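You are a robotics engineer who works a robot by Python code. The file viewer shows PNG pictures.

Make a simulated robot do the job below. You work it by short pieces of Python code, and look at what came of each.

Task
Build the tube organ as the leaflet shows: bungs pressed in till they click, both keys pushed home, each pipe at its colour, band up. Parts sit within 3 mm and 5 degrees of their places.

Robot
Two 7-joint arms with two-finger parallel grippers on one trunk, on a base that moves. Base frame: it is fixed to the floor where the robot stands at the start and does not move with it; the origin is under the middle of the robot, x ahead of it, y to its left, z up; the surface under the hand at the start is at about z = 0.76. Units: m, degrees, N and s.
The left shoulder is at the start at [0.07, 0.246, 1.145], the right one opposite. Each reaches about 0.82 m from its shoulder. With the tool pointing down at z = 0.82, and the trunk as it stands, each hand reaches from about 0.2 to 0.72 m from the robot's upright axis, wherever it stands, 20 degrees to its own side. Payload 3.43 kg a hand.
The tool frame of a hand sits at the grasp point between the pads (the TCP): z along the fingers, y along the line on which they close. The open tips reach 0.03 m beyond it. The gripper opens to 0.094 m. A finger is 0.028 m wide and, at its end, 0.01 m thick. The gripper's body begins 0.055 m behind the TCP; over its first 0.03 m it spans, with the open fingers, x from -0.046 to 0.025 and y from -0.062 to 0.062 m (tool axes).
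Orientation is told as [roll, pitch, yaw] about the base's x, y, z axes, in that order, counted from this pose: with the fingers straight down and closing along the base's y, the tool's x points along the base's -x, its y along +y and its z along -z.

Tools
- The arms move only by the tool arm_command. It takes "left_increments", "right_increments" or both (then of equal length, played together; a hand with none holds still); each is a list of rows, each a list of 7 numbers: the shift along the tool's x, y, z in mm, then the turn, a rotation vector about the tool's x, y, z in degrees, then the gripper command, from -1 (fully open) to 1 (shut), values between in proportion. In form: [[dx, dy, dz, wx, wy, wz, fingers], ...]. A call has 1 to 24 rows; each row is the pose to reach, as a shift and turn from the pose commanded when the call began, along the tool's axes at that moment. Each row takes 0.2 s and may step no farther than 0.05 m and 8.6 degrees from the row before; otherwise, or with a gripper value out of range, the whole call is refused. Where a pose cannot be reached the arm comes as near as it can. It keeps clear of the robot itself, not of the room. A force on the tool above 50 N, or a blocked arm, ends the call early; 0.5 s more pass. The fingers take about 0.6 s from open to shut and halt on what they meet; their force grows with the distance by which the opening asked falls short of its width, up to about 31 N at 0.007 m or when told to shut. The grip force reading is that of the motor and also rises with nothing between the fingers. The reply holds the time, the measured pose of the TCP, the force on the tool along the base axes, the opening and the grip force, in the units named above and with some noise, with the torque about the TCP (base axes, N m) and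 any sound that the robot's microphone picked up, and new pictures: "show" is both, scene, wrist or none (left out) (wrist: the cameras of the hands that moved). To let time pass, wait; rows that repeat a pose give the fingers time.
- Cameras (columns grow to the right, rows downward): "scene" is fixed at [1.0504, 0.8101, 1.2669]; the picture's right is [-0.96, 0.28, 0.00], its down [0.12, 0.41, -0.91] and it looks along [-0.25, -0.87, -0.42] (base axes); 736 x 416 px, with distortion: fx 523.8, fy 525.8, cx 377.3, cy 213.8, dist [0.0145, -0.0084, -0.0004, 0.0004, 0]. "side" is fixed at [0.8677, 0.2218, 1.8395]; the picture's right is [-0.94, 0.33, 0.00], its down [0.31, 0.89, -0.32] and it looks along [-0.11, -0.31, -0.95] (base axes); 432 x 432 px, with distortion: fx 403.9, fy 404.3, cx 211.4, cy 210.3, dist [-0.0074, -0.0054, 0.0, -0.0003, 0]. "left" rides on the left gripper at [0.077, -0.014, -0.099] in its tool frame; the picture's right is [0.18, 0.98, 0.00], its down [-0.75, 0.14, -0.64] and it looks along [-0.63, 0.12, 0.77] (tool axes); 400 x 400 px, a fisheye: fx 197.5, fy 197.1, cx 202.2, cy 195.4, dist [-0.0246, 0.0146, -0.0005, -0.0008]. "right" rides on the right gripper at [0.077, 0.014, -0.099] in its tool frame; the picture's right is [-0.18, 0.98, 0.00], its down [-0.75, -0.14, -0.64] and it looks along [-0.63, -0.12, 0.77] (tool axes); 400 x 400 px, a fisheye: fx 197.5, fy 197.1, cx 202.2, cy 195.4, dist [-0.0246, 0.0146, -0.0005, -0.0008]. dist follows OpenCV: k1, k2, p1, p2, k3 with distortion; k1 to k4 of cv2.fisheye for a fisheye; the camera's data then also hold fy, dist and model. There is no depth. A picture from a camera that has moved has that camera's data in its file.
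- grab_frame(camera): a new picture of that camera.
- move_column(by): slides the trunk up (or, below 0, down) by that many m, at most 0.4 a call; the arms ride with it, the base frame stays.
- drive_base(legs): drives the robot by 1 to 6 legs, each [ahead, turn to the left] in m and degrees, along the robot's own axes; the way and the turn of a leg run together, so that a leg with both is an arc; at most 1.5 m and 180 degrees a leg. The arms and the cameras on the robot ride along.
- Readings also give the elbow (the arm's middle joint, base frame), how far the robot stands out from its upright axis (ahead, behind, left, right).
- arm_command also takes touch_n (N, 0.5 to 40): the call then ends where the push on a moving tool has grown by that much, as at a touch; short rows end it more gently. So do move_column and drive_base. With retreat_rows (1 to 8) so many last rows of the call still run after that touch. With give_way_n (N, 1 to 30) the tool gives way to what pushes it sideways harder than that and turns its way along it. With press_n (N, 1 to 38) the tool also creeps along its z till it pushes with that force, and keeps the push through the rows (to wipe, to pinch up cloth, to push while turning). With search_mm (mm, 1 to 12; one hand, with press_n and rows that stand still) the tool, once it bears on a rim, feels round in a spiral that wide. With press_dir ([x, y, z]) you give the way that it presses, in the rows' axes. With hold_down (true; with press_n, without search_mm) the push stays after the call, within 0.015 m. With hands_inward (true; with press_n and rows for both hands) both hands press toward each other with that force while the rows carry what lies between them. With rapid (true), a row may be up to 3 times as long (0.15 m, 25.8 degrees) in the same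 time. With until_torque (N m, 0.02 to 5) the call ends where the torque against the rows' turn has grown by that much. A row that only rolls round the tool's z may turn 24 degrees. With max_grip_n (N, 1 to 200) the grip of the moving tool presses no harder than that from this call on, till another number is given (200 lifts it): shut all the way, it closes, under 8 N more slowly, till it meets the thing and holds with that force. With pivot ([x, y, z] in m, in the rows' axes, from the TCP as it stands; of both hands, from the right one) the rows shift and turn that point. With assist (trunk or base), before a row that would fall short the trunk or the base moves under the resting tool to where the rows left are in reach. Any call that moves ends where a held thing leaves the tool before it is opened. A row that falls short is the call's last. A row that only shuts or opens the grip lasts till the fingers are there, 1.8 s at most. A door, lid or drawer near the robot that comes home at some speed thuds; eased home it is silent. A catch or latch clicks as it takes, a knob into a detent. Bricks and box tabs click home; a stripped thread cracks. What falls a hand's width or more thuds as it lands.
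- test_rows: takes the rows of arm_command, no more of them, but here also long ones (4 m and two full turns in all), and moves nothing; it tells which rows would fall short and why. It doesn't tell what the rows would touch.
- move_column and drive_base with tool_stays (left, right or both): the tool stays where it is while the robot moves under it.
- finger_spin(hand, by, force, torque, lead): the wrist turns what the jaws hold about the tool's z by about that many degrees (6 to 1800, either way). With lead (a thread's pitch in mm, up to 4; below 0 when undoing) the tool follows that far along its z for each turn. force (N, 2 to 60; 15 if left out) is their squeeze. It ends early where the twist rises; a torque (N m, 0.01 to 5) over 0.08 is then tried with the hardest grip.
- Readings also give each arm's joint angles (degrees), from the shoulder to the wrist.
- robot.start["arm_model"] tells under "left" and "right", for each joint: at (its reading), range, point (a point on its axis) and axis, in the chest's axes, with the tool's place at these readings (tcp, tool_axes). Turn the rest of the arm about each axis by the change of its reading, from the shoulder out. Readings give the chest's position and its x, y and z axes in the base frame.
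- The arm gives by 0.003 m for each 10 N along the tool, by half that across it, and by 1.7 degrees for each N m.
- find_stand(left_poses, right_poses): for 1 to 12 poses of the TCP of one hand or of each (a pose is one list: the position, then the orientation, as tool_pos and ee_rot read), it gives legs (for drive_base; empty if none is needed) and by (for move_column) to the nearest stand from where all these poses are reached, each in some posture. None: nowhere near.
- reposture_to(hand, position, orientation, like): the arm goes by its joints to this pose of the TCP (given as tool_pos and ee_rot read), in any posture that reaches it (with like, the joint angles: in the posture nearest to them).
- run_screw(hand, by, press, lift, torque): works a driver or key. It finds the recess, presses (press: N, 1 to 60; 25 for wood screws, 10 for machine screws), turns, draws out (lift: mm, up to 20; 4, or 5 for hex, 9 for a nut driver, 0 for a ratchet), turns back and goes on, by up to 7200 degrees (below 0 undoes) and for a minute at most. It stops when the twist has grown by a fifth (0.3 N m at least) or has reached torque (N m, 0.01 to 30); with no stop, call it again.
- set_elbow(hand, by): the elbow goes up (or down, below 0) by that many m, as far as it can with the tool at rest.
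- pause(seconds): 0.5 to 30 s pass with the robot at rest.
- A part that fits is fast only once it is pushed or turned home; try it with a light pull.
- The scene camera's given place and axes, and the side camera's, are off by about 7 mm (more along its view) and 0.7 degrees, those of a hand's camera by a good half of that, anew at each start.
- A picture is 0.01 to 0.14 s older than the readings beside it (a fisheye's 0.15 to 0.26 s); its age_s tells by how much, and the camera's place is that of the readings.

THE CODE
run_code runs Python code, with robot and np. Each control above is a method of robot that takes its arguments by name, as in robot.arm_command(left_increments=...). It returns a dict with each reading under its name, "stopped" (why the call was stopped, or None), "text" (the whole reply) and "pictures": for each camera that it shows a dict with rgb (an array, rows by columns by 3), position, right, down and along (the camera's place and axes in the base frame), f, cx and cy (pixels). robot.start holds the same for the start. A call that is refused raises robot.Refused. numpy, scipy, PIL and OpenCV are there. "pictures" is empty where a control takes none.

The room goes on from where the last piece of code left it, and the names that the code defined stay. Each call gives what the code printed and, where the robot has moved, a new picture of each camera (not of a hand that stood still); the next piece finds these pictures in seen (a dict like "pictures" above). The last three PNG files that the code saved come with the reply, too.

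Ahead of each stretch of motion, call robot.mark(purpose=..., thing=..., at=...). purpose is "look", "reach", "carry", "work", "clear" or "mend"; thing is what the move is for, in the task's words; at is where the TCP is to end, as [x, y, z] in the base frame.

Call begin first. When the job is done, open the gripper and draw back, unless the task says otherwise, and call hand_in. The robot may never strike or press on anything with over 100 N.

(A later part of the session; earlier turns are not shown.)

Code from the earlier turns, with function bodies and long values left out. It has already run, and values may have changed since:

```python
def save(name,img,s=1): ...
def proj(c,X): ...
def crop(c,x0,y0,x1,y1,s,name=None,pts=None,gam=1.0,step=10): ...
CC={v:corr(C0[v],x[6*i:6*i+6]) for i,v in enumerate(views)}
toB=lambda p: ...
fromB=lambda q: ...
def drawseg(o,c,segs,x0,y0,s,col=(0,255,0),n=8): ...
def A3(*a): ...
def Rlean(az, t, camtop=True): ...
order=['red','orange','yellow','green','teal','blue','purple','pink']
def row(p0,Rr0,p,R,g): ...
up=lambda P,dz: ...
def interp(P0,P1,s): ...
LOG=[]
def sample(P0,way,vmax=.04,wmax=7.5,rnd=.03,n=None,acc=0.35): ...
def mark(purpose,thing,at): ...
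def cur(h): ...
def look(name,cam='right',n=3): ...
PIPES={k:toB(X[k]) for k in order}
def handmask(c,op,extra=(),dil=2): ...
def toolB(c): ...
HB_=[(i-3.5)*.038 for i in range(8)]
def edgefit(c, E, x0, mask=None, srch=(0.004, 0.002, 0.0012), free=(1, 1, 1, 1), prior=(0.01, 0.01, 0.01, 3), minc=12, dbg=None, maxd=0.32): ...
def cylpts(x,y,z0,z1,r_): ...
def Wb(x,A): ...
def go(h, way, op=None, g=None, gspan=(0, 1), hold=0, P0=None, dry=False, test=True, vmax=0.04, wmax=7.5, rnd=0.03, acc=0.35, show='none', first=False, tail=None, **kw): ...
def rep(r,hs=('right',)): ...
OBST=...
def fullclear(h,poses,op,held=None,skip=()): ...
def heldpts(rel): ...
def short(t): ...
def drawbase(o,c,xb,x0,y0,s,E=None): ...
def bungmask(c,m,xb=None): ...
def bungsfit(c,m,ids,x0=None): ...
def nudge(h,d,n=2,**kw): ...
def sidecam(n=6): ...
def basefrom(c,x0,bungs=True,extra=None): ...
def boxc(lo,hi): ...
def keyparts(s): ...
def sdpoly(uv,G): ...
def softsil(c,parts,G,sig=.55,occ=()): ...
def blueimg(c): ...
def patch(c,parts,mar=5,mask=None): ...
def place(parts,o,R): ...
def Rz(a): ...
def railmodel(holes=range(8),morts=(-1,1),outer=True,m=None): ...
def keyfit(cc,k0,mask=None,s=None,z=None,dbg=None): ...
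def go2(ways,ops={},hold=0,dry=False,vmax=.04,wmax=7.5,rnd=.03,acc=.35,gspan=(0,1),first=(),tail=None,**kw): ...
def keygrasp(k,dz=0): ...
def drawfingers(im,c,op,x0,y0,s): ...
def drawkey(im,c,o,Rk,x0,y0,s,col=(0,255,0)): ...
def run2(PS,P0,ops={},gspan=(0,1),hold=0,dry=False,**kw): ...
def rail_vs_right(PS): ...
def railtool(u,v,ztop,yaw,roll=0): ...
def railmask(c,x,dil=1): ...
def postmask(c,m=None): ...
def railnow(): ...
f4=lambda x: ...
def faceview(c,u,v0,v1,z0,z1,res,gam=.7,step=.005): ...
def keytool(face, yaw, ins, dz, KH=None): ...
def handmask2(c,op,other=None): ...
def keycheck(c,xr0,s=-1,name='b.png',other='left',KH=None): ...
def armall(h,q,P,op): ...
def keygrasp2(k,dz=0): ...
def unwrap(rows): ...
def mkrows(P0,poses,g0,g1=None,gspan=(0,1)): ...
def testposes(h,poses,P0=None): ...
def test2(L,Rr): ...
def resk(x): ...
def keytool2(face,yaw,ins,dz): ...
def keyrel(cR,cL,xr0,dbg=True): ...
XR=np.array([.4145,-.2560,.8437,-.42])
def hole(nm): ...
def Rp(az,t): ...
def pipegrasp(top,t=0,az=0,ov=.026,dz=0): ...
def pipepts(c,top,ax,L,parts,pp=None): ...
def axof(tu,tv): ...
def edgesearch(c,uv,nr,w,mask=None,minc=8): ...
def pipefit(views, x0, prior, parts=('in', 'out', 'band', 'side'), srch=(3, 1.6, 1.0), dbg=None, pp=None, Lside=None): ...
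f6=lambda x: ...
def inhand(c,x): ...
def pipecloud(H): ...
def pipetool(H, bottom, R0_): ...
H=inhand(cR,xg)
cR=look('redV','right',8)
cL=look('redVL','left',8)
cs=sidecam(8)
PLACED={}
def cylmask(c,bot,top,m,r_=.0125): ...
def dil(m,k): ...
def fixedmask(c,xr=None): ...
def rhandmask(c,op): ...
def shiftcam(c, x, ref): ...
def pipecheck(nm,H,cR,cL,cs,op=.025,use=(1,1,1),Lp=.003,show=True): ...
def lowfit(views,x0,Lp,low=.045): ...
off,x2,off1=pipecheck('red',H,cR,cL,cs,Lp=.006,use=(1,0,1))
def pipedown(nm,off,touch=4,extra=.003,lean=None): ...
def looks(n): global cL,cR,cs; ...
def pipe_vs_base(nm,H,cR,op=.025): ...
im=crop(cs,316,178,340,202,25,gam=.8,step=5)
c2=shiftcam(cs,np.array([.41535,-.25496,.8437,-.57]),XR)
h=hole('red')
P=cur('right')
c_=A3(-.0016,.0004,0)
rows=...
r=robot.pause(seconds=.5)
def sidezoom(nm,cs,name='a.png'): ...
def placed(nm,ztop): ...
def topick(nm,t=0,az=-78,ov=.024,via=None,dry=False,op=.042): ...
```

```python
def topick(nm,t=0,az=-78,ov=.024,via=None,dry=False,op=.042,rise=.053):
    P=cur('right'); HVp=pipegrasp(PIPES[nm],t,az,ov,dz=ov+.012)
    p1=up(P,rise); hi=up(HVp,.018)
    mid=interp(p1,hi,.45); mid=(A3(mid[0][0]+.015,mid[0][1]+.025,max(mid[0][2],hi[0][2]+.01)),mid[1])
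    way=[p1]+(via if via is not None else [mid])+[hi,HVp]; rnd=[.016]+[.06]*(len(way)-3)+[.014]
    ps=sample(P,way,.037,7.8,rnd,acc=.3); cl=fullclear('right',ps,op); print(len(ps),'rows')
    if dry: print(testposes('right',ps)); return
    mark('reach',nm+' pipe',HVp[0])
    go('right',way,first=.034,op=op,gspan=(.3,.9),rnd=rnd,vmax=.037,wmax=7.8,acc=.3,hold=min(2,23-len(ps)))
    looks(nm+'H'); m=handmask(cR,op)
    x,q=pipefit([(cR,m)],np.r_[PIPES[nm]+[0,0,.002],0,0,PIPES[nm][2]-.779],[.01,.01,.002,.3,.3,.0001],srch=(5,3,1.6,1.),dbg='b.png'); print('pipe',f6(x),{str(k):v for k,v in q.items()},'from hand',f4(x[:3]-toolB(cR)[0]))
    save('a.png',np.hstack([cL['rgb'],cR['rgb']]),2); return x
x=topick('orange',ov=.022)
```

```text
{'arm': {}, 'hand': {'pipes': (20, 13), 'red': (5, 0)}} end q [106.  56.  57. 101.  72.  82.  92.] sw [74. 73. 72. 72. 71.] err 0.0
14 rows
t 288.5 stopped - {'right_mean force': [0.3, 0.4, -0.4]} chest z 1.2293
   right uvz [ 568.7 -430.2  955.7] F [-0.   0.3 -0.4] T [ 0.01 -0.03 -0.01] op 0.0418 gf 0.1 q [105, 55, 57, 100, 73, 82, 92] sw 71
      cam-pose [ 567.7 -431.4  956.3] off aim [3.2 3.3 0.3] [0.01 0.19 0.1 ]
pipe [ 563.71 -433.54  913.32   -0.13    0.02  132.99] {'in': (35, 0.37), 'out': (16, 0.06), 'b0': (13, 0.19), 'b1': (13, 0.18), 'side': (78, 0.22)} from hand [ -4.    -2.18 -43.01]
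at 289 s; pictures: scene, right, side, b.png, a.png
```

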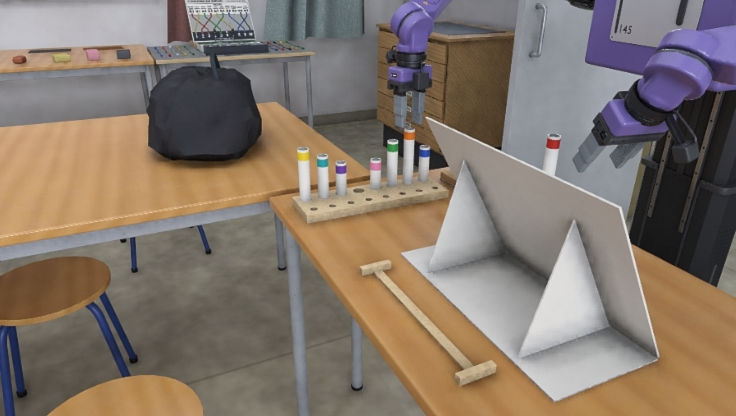

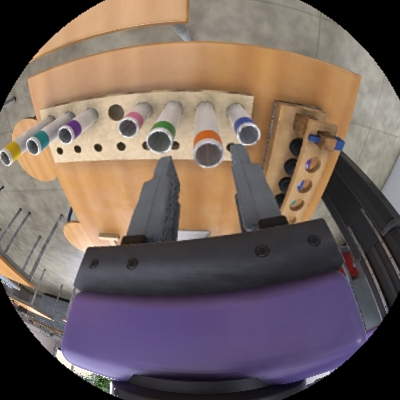

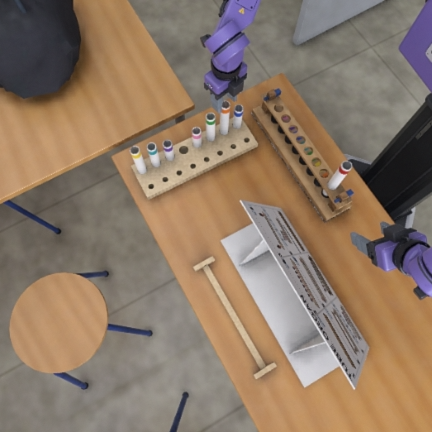

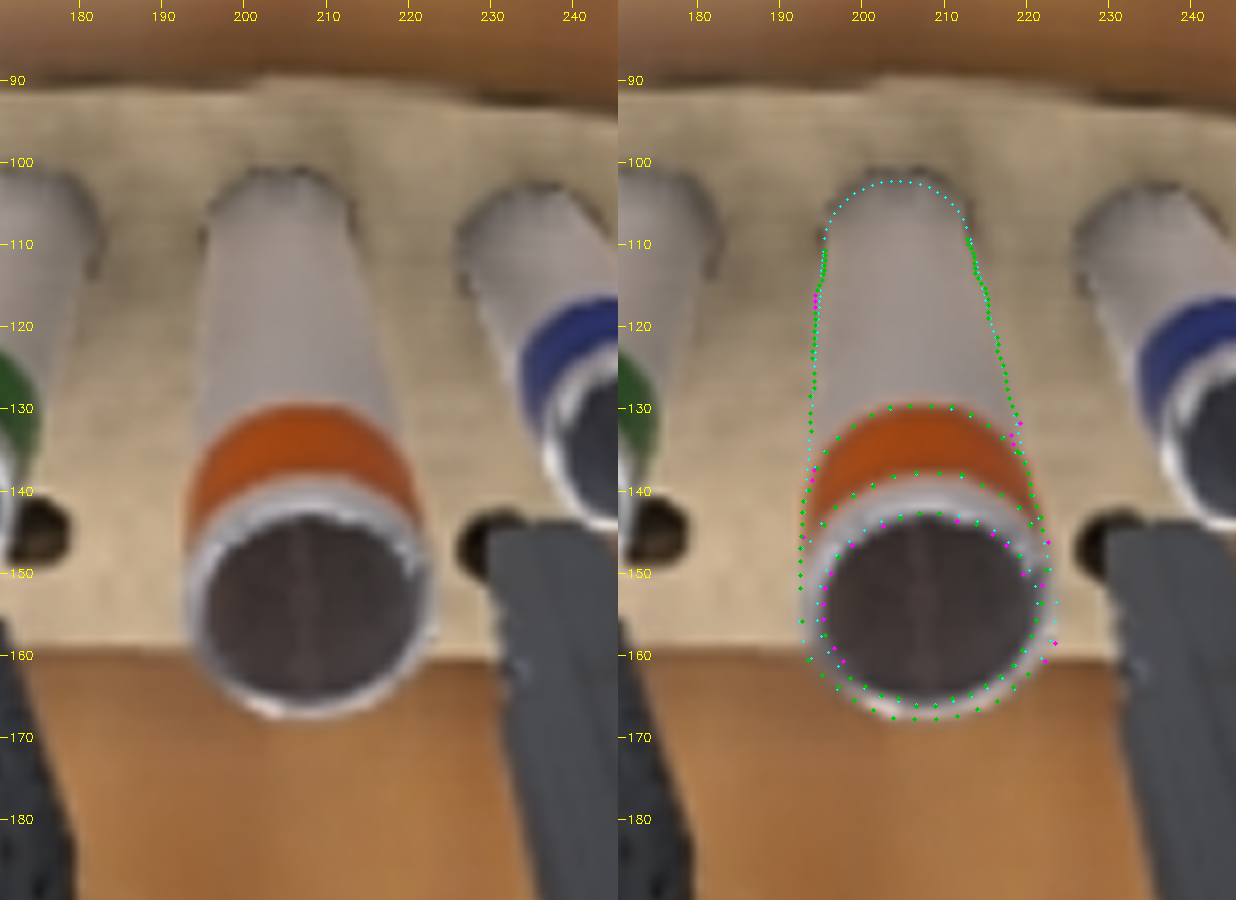

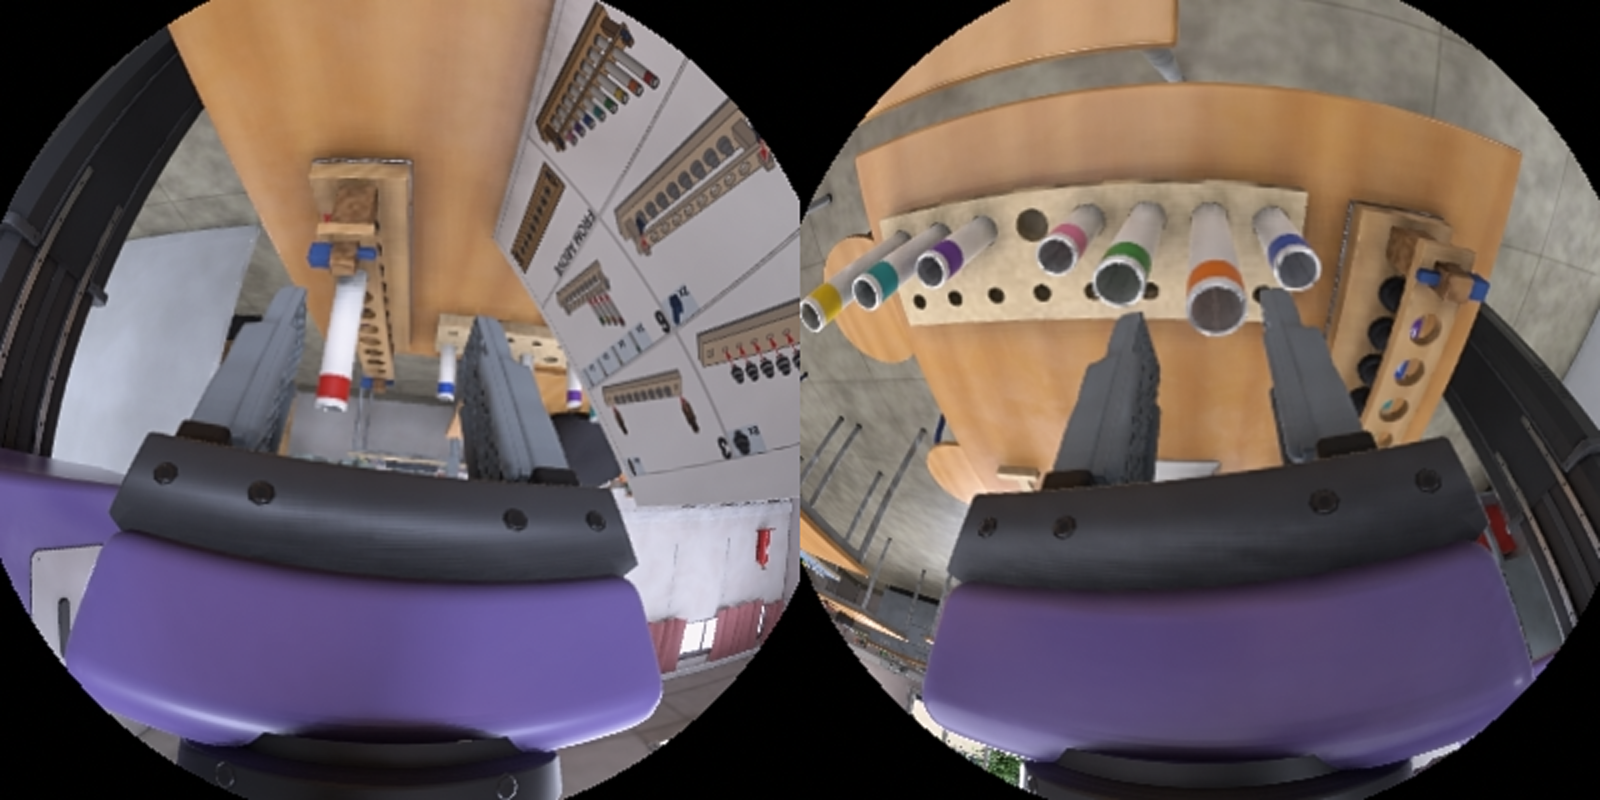

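```python
def pick(nm,x,t=0,az=-78,ov=.024):
    T=pipegrasp(x[:3],t,az,ov); mark('reach',nm+' pipe',T[0])
    r=go('right',[up(T,ov+.002),T],op=.038,gspan=(0,.6),vmax=.014,rnd=.008,tail=[1.,1.])
    op=r['right_opening']; assert .022<op<.026
    global cR
    cR=look(nm+'C','right',8); m=handmask(cR,op+.001)
    xg,q=pipefit([(cR,m)],x,[.01,.01,.003,.5,.5,.0001],dbg='c.png'); xg[5]=xg[2]-.761; H=inhand(cR,xg); print('gripped',f6(xg),'in hand',f4(H['top']),H['ax'].round(4)); return H
def carry(nm,H,t=0,az=-78,via=None,dry=False,gap=.007):
    top0=PIPES.pop(nm,None); P=cur('right'); HVr=pipetool(H,hole(nm)+[0,0,gap],Rlean(az,t,True)); hi=up(HVr,.022)
    p1=up(P,.042); f=lambda s:interp(P,hi,s)[1]
    mids=via if via is not None else [(P[0]+[-.015,.065,.08],f(.25)),(A3(hi[0][0]+.055,hi[0][1]-.035,hi[0][2]+.008),f(.85))]
    way=[p1]+mids+[hi,HVr]; rnd=[.014]+[.05]*len(mids)+[.015]
    ps=sample(P,way,.036,7.8,rnd,acc=.25); cl=fullclear('right',ps[1:],.025,held=pipecloud(H)); print(len(ps),'rows')
    if dry:
        print(testposes('right',ps+[up(HVr,-.062)]))
        if top0 is not None: PIPES[nm]=top0
        return
    assert all(v[0]>=4 for k,v in cl['held'].items() if k not in ('tray',)) and all(v[0]>=6 for v in cl['hand'].values()) and all(v[0]>=10 for v in cl['arm'].values())
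    mark('carry',nm+' pipe',HVr[0])
    go('right',way,vmax=.036,wmax=7.8,rnd=rnd,acc=.25,hold=min(2,24-len(ps)))
    looks(nm+'V'); save('b.png',np.hstack([cL['rgb'],cR['rgb']]),2)
    return pipecheck(nm,H,cR,cL,cs,Lp=.002,use=(1,0,1))
H=pick('orange',x,ov=.022)
off,x2,off1=carry('orange',H)
```

```text
t 290.6 stopped - {'right_mean force': [0.0, -0.2, 0.1]} chest z 1.2293
   right uvz [ 564.8 -434.2  922.6] F [-0.4  0.2  0.2] T [-0.02 -0.02  0.  ] op 0.0235 gf 31.1 q [102, 55, 56, 99, 71, 77, 94] sw 70
      cam-pose [ 564.9 -435.9  922.3] off aim [ 1.2 -2.3 -1. ] [-0.18 -0.28  0.14]
gripped [ 564.73 -433.5   914.57   -0.06    0.05  153.57] in hand [-2.38 -0.26  7.77] [ 0.003 -0.003 -1.   ]
{'arm': {}, 'hand': {'pipes': (36, 0), 'red': (21, 12)}, 'held': {'table': (28, 0), 'pipes': (18, 1), 'tray': (10, 0), 'rail': (8, 12), 'red': (13, 11)}} end q [106.  26.  72. 124.  71.  87. 143.] sw [71. 72. 72. 72. 73.] err 0.0
14 rows
t 294.0 stopped - {'right_mean force': [0.2, 0.0, -0.6]} chest z 1.2293
   right uvz [ 414.4 -162.4 1015.3] F [-0.2 -0.7  0.7] T [-0.02  0.02  0.04] op 0.0235 gf 30.9 q [107, 26, 72, 124, 71, 87, 143] sw 72
      cam-pose [ 414.  -164.4 1015.7] off aim [-1.4 -1.   3.7] [-0.06 -0.13  0.17]
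  rail R [ 414.68 -256.74  842.69   -0.49] (178, 0.28)
  rail S [ 415.53 -255.05  843.7    -0.54] (183, 0.12)
  by the grip [-1.34 -0.43 11.69] lean [-0.13  0.06]
  right cam   [-1.2  -0.42 12.4 ] lean [-0.21  0.01] L 153.1
  all cams    [-1.13 -0.02 11.2 ] lean [-0.21 -0.07] L 154.3 [(49, 0.1), (51, 0.07)]
at 294 s; pictures: scene, right, side, c.png, b.png, a.png
```

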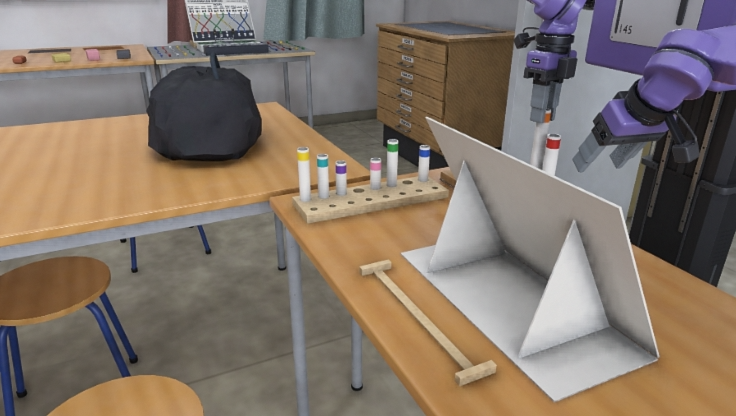

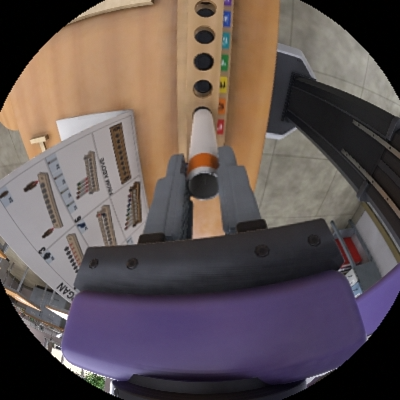

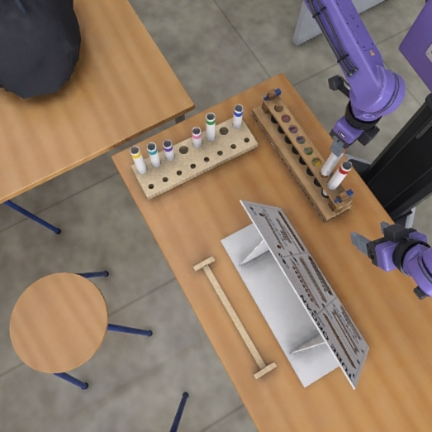

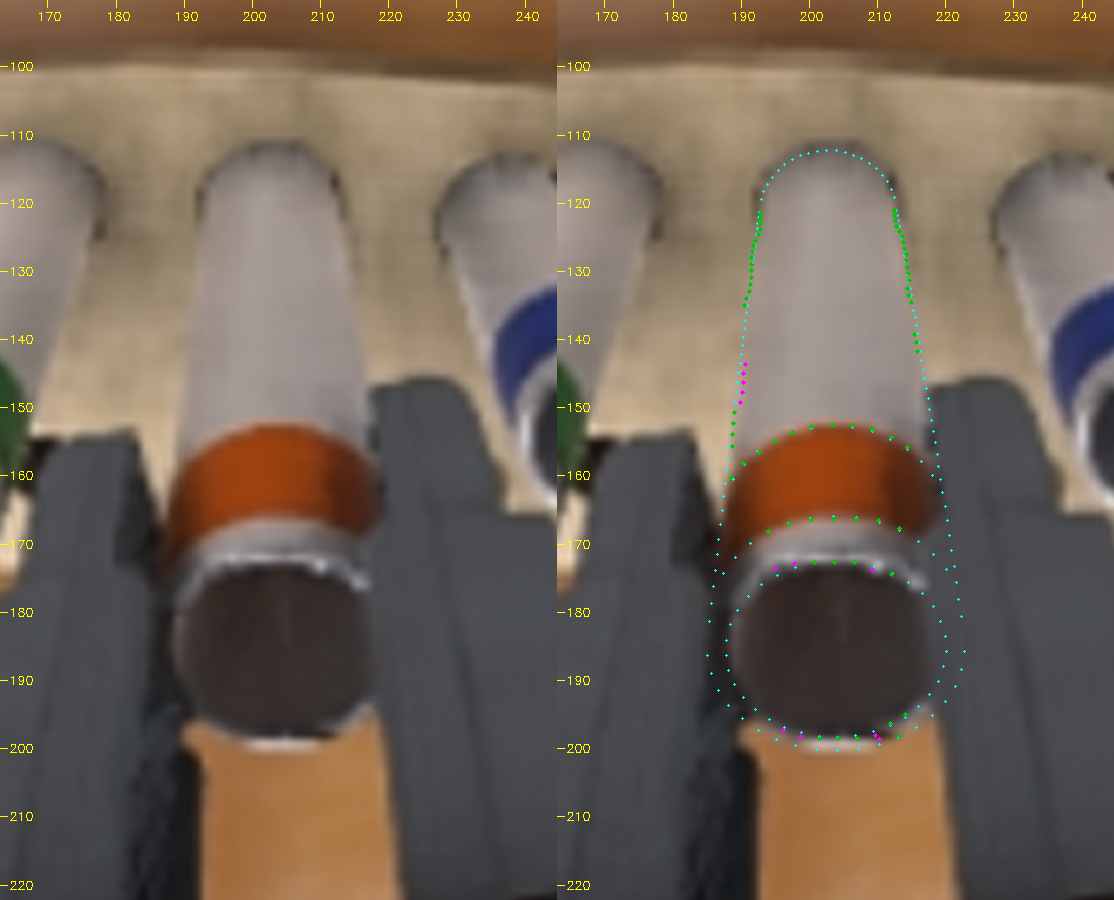

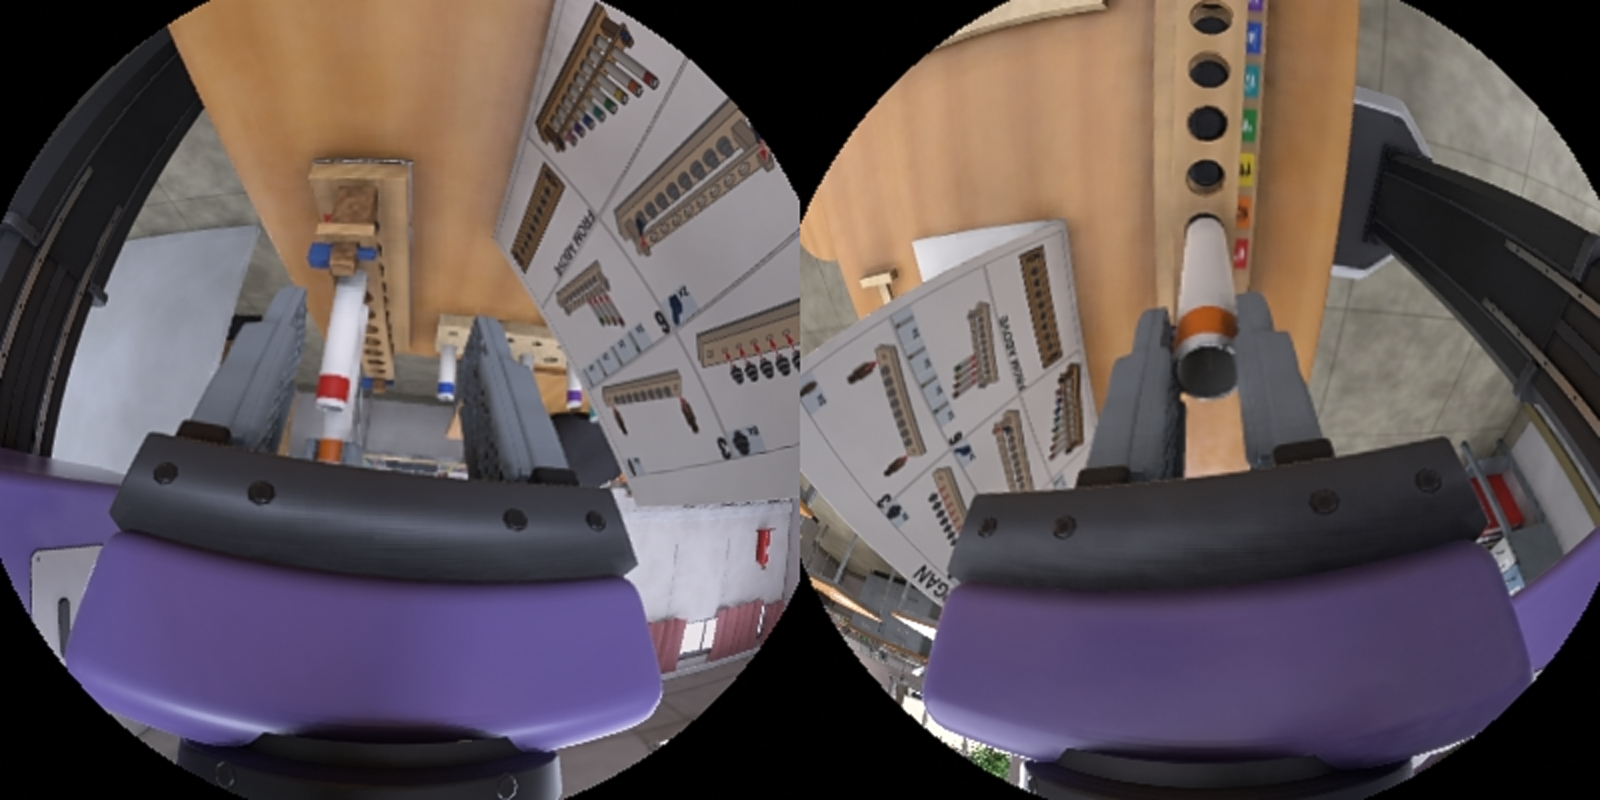

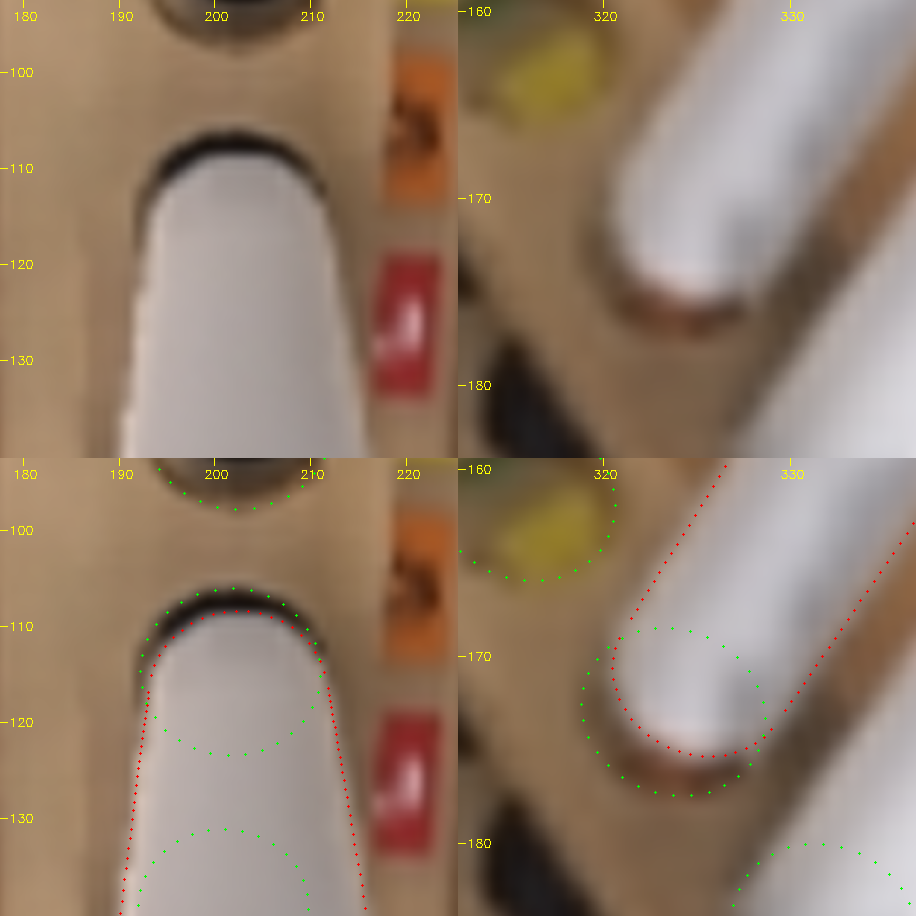

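```python
H['L']=x2[5]
def after(nm,H,t0=True):
    r=robot.pause(seconds=.5) if t0 else None
    if r: rep(r,('right',))
    looks(nm+'D'); xr_,x1=pipe_vs_base(nm,H,cR); sidezoom(nm,cs); return xr_,x1
r=pipedown('orange',off+[.0005,-.0003,0],touch=7,extra=.005)
xr_,x1=after('orange',H)
```

```text
t 295.7 stopped stopped in row 6 (right hand): the force on the tool changed by as much as was asked; the commanded pose now l {} chest z 1.2291
   right uvz [ 414.1 -161.2 1005.2] F [0.  0.1 0.5] T [-0.02  0.01  0.  ] op 0.0235 gf 30.8 q [106, 26, 71, 124, 70, 86, 144] sw 72
travel [  0.58   1.81 -10.11] of 62.9 | left to go 52.8
t 296.2 stopped - {'right_mean force': [-0.1, -0.1, 1.2]} chest z 1.2292
   right uvz [ 414.  -161.1 1005.2] F [ 0.2 -0.3  0.5] T [-0.05  0.02  0.  ] op 0.0235 gf 31.1 q [106, 26, 71, 124, 70, 86, 144] sw 72
rail [ 414.54 -255.54  844.37   -0.37] lean [-0.16  0.23] top-hole [ -0.89   0.34 153.55] at rail [-0.45 -0.27] bottom [-0.45 -0.28 -0.71]
at 296 s; pictures: scene, right, side, a.png
```

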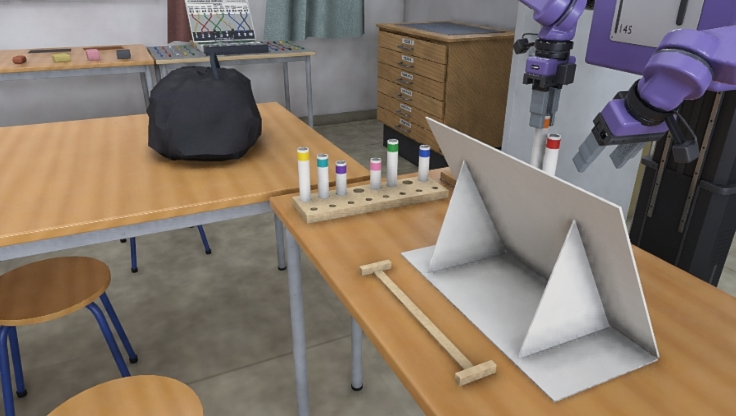

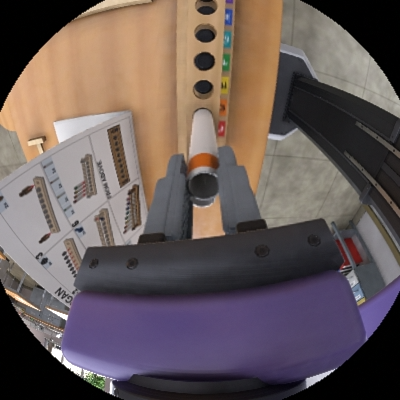

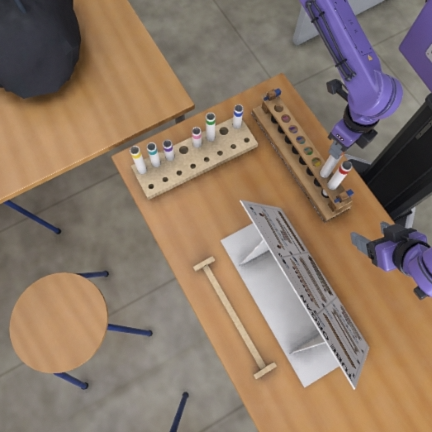

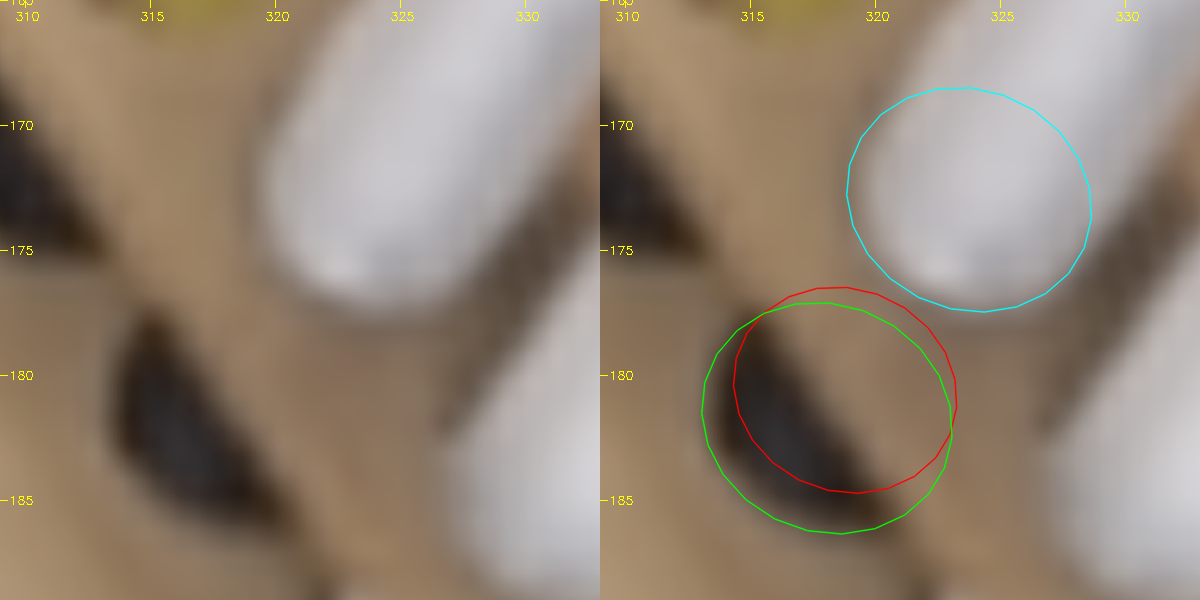

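```python
off,x2,off1=pipecheck('orange',H,cR,cL,cs,Lp=.0005,use=(1,0,1))
crop(cR,185,75,220,135,16,'b.png',gam=.8,step=5);
for L_ in LOG[-2:]: print(toB(L_['right_force']).round(2),toB(L_['right_wrist_torque']).round(3))
```

```text
rail R [ 414.54 -255.54  844.37   -0.37] (171, 0.27)
  rail S [ 415.49 -255.07  843.7    -0.51] (183, 0.12)
  by the grip [-0.62  0.37 -0.79] lean [-0.09  0.  ]
  right cam   [-0.43  1.05 -0.67] lean [-0.16 -0.26] L 154.2
  all cams    [-0.4   0.91  0.09] lean [-0.13 -0.26] L 153.8 [(49, 0.1), (51, 0.07)]
[0.02 0.1  0.5 ] [-0.018  0.013  0.   ]
[ 0.25 -0.35  0.5 ] [-0.048  0.018  0.   ]
at 296 s; pictures: a.png, b.png
```

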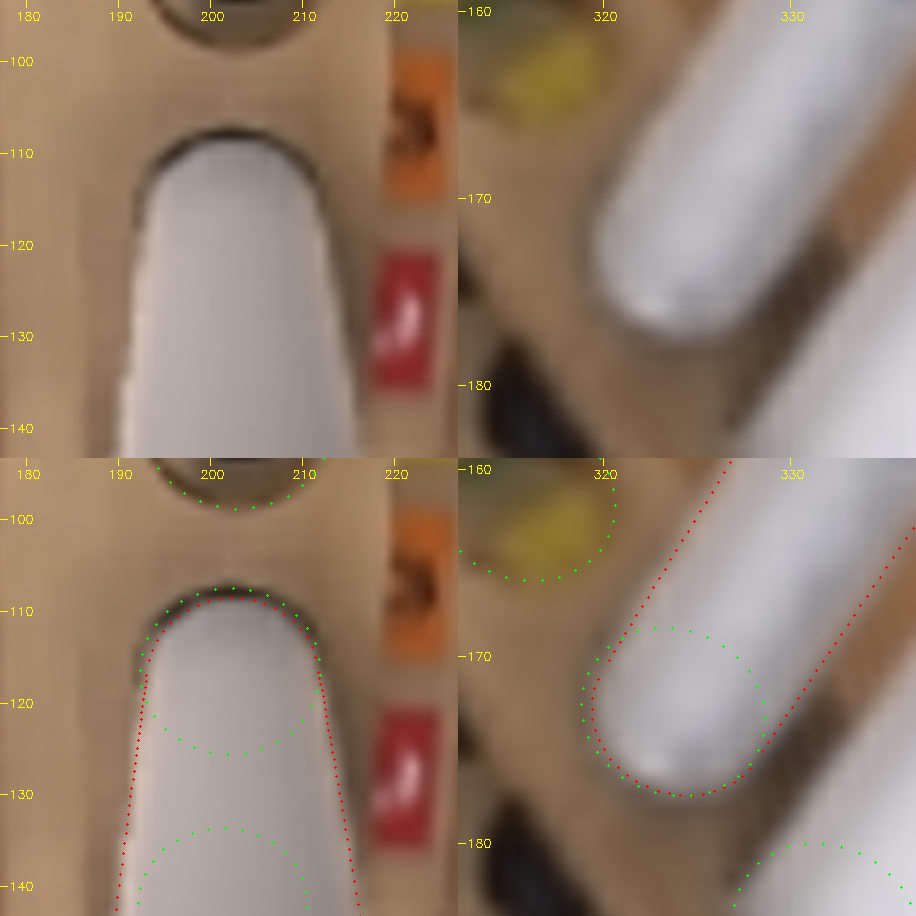

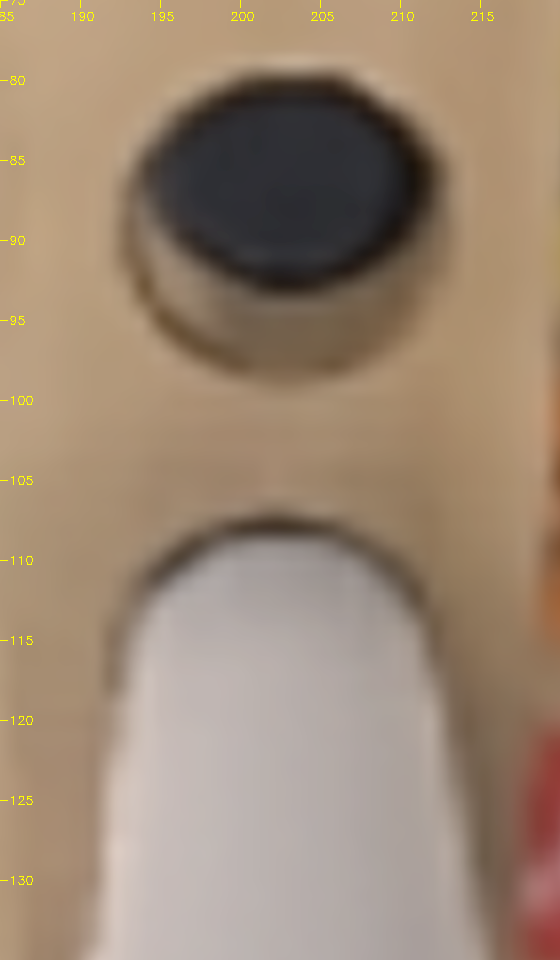

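```python
def pipedown2(nm,c_,z0=0.,touch=7,extra=.005):
    P=cur('right'); c_=np.asarray(c_,float); tot=z0+.0517
    zs=[-.0003,0,.0005,.0015,.004,.008,.013,.018,.023,.028,.032,.036,.039,.042,.045,.048,.050,.0517,.0517+extra/2,.0517+extra]
    mark('carry',nm+' pipe',P[0]+c_-[0,0,tot])
    rows=[row(P[0],P[1],P[0]+c_-[0,0,z+(z0 if z>0 else 0)],P[1],1.) for z in zs]
    r=robot.arm_command(right_increments=rows,touch_n=touch,show='none'); rep(r,('right',))
    tr=cur('right')[0]-P[0]; print('travel',f4(tr),'of',round(tot*1000,1),'| left to go',round((tot+tr[2])*1000,1)); return r
r=pipedown2('orange',[.0004,-.0012,0])
xr_,x1=after('orange',H)
```

```text
t 300.0 stopped stopped in row 17 (right hand): the force on the tool changed by as much as was asked; the commanded pose now  {} chest z 1.2292
   right uvz [ 414.5 -162.6  964.2] F [ 0.2  0.1 -1.4] T [ 0.15 -0.02 -0.01] op 0.0235 gf 30.9 q [101, 25, 67, 123, 65, 82, 147] sw 73
travel [  0.09  -1.54 -40.76] of 51.7 | left to go 10.9
t 300.5 stopped - {'right_mean force': [-0.4, 0.6, 0.3]} chest z 1.2293
   right uvz [ 414.9 -163.1  965.5] F [ 0.3 -0.1 -0.1] T [0.16 0.01 0.02] op 0.0235 gf 30.9 q [101, 25, 67, 123, 65, 82, 147] sw 73
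rail [ 415.28 -256.96  843.52   -0.55] lean [-0.13  0.01] top-hole [ -1.12  -1.03 112.6 ] at rail [-0.85 -1.06] bottom [ -0.76  -1.06 -41.66]
at 301 s; pictures: scene, right, side, a.png
```

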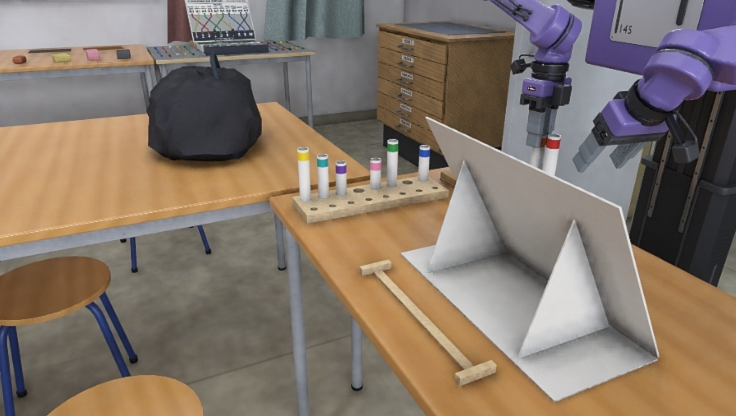

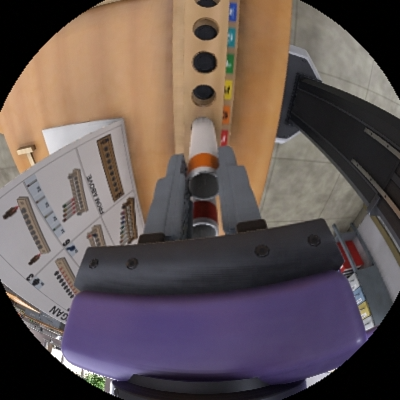

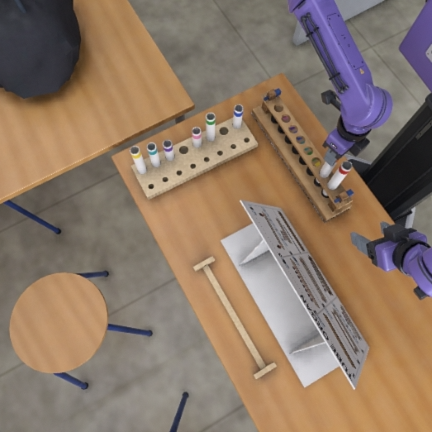

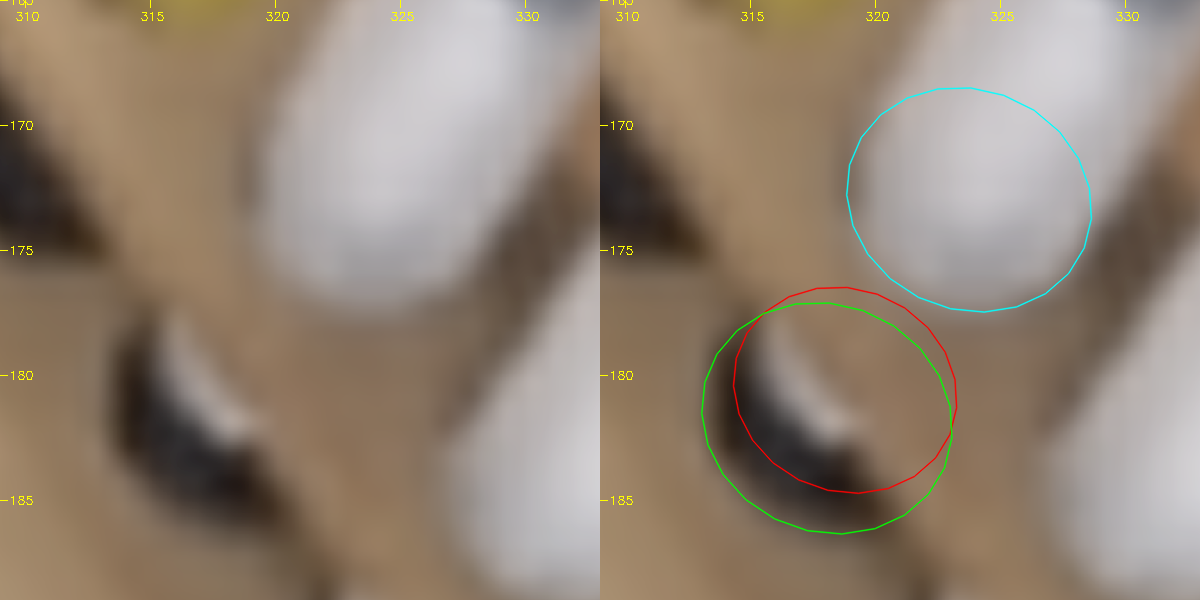

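```python
def seat(nm,c_,touch=8,z=.011):
    P=cur('right'); c_=np.asarray(c_,float); mark('work',nm+' pipe',P[0]+c_-[0,0,z])
    rows=[row(P[0],P[1],P[0]+c_-[0,0,q],P[1],1.) for q in [-.0003,0,.001]+list(np.arange(.003,z+.0075,.002))]
    r=robot.arm_command(right_increments=rows,touch_n=touch,show='none'); rep(r,('right',)); print('travel',f4(cur('right')[0]-P[0])); return r
r=seat('orange',[.0007,.0015,0])
xr_,x1=after('orange',H,t0=False)
```

```text
t 303.2 stopped stopped in row 11 (right hand): the force on the tool changed by as much as was asked; the commanded pose now  {} chest z 1.2291
   right uvz [ 414.8 -161.9  954.9] F [-0.9 -0.7  0.4] T [-0.07  0.01  0.  ] op 0.0235 gf 30.9 q [100, 24, 66, 122, 64, 81, 147] sw 73
travel [-0.52  2.46 -9.02]
rail [ 414.32 -255.62  844.77   -0.57] lean [0.06 0.12] top-hole [ -0.73   0.03 102.26] at rail [-0.84 -0.18] bottom [ -0.89  -0.29 -52.  ]
at 303 s; pictures: scene, right, side, a.png
```

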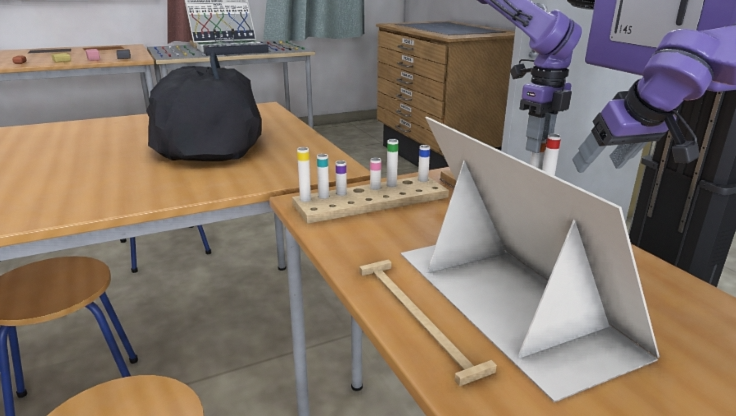

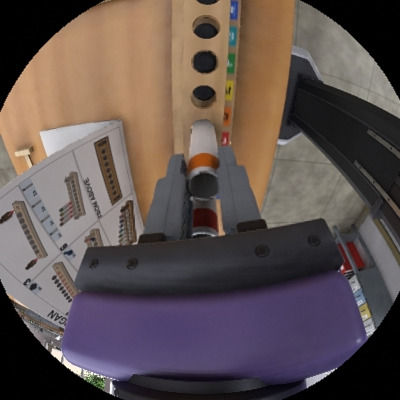

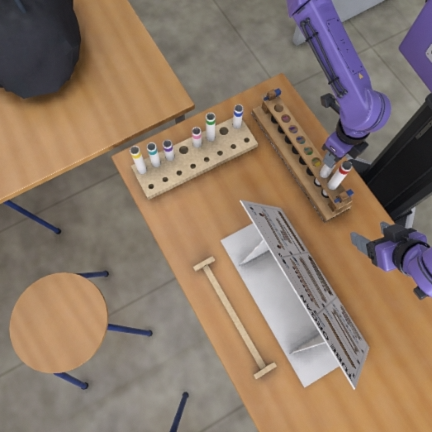

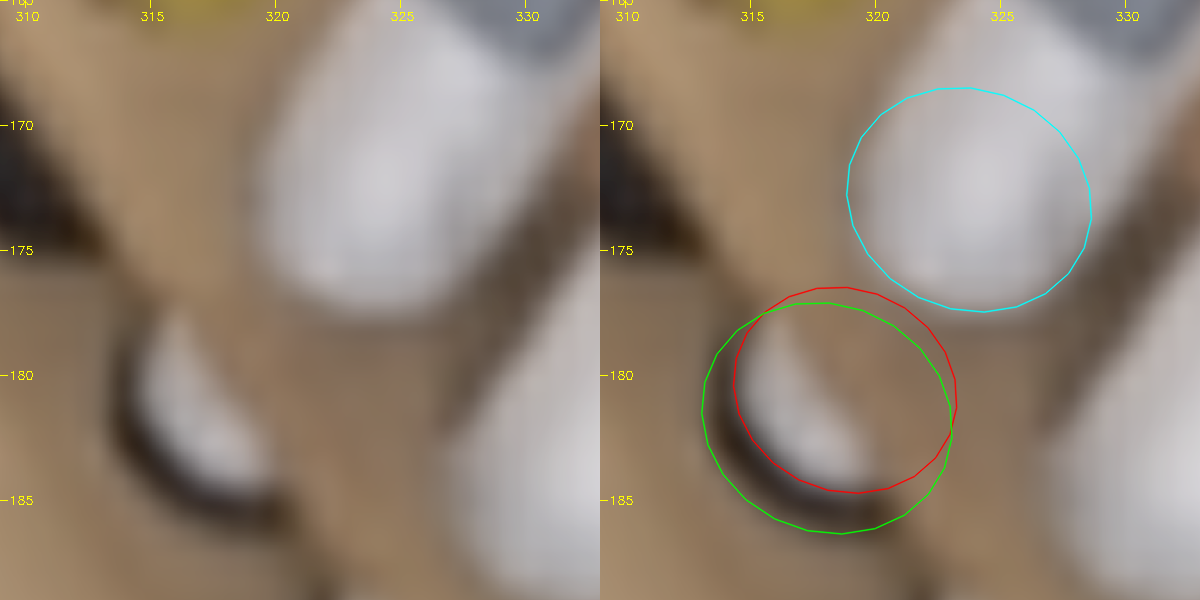

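```python
placed('orange',.9455)
topick('yellow',t=35,az=-3,ov=.028,dry=True,via=[(A3(.58,-.30,1.0),Rlean(-45,14))])
HVp=pipegrasp(PIPES['yellow'],35,-3,.028); P=cur('right'); pl=(A3(*hole('yellow')[:2],.927-.014)-Rlean(85,35)[:,2]*.018,Rlean(85,35))
print(testposes('right',[up(P,.05),(A3(.58,-.30,1.0),Rlean(-45,14)),up(HVp,.06),HVp,up(HVp,.04),(A3(.72,-.37,.98),Rlean(10,35)),(A3(.5,-.27,1.02),Rlean(70,35)),up(pl,.08),pl,up(pl,.055)]))
```

```text
{'arm': {}, 'hand': {'pipes': (16, 17), 'red': (10, 0), 'orange': (6, 0)}} end q [88. 26. 63. 47. 80. 42. 18.] sw [73. 69. 64. 61. 61. 64.] err 0.0
18 rows
every row is in reach
every row is in reach
at 303 s; pictures: scene, side
```

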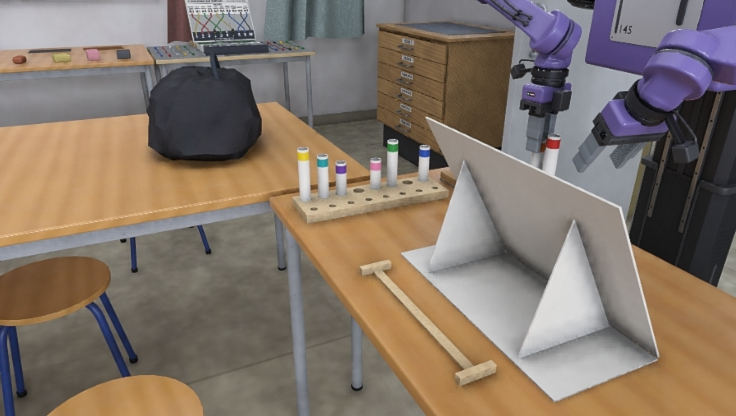

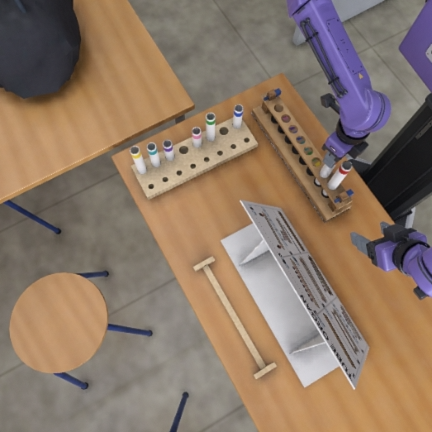

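```python
x=topick('yellow',t=35,az=-3,ov=.028,via=[(A3(.58,-.30,1.0),Rlean(-45,14))])
```

```text
{'arm': {}, 'hand': {'pipes': (16, 17), 'red': (10, 0), 'orange': (6, 0)}} end q [88. 26. 63. 47. 80. 42. 18.] sw [73. 69. 64. 61. 61. 64.] err 0.0
18 rows
t 308.3 stopped - {'right_mean force': [0.3, -0.1, 0.2]} chest z 1.2293
   right uvz [ 815.9 -438.9  934. ] F [ 0.6 -0.3 -0.3] T [-0.05 -0.06 -0.02] op 0.0419 gf 0.0 q [87, 26, 64, 48, 80, 42, 18] sw 66
      cam-pose [ 816.1 -439.5  932.6] off aim [-1.  -1.  -3.1] [ 0.28 -0.17  0.08]
pipe [ 829.01 -434.94  896.09    0.13   -0.14  115.89] {'in': (26, 0.4), 'out': (11, 0.35), 'b0': (4, 0.52), 'b1': (1, 1.23), 'side': (65, 0.41)} from hand [ 12.86   4.59 -36.48]
at 308 s; pictures: scene, right, side, b.png, a.png
```

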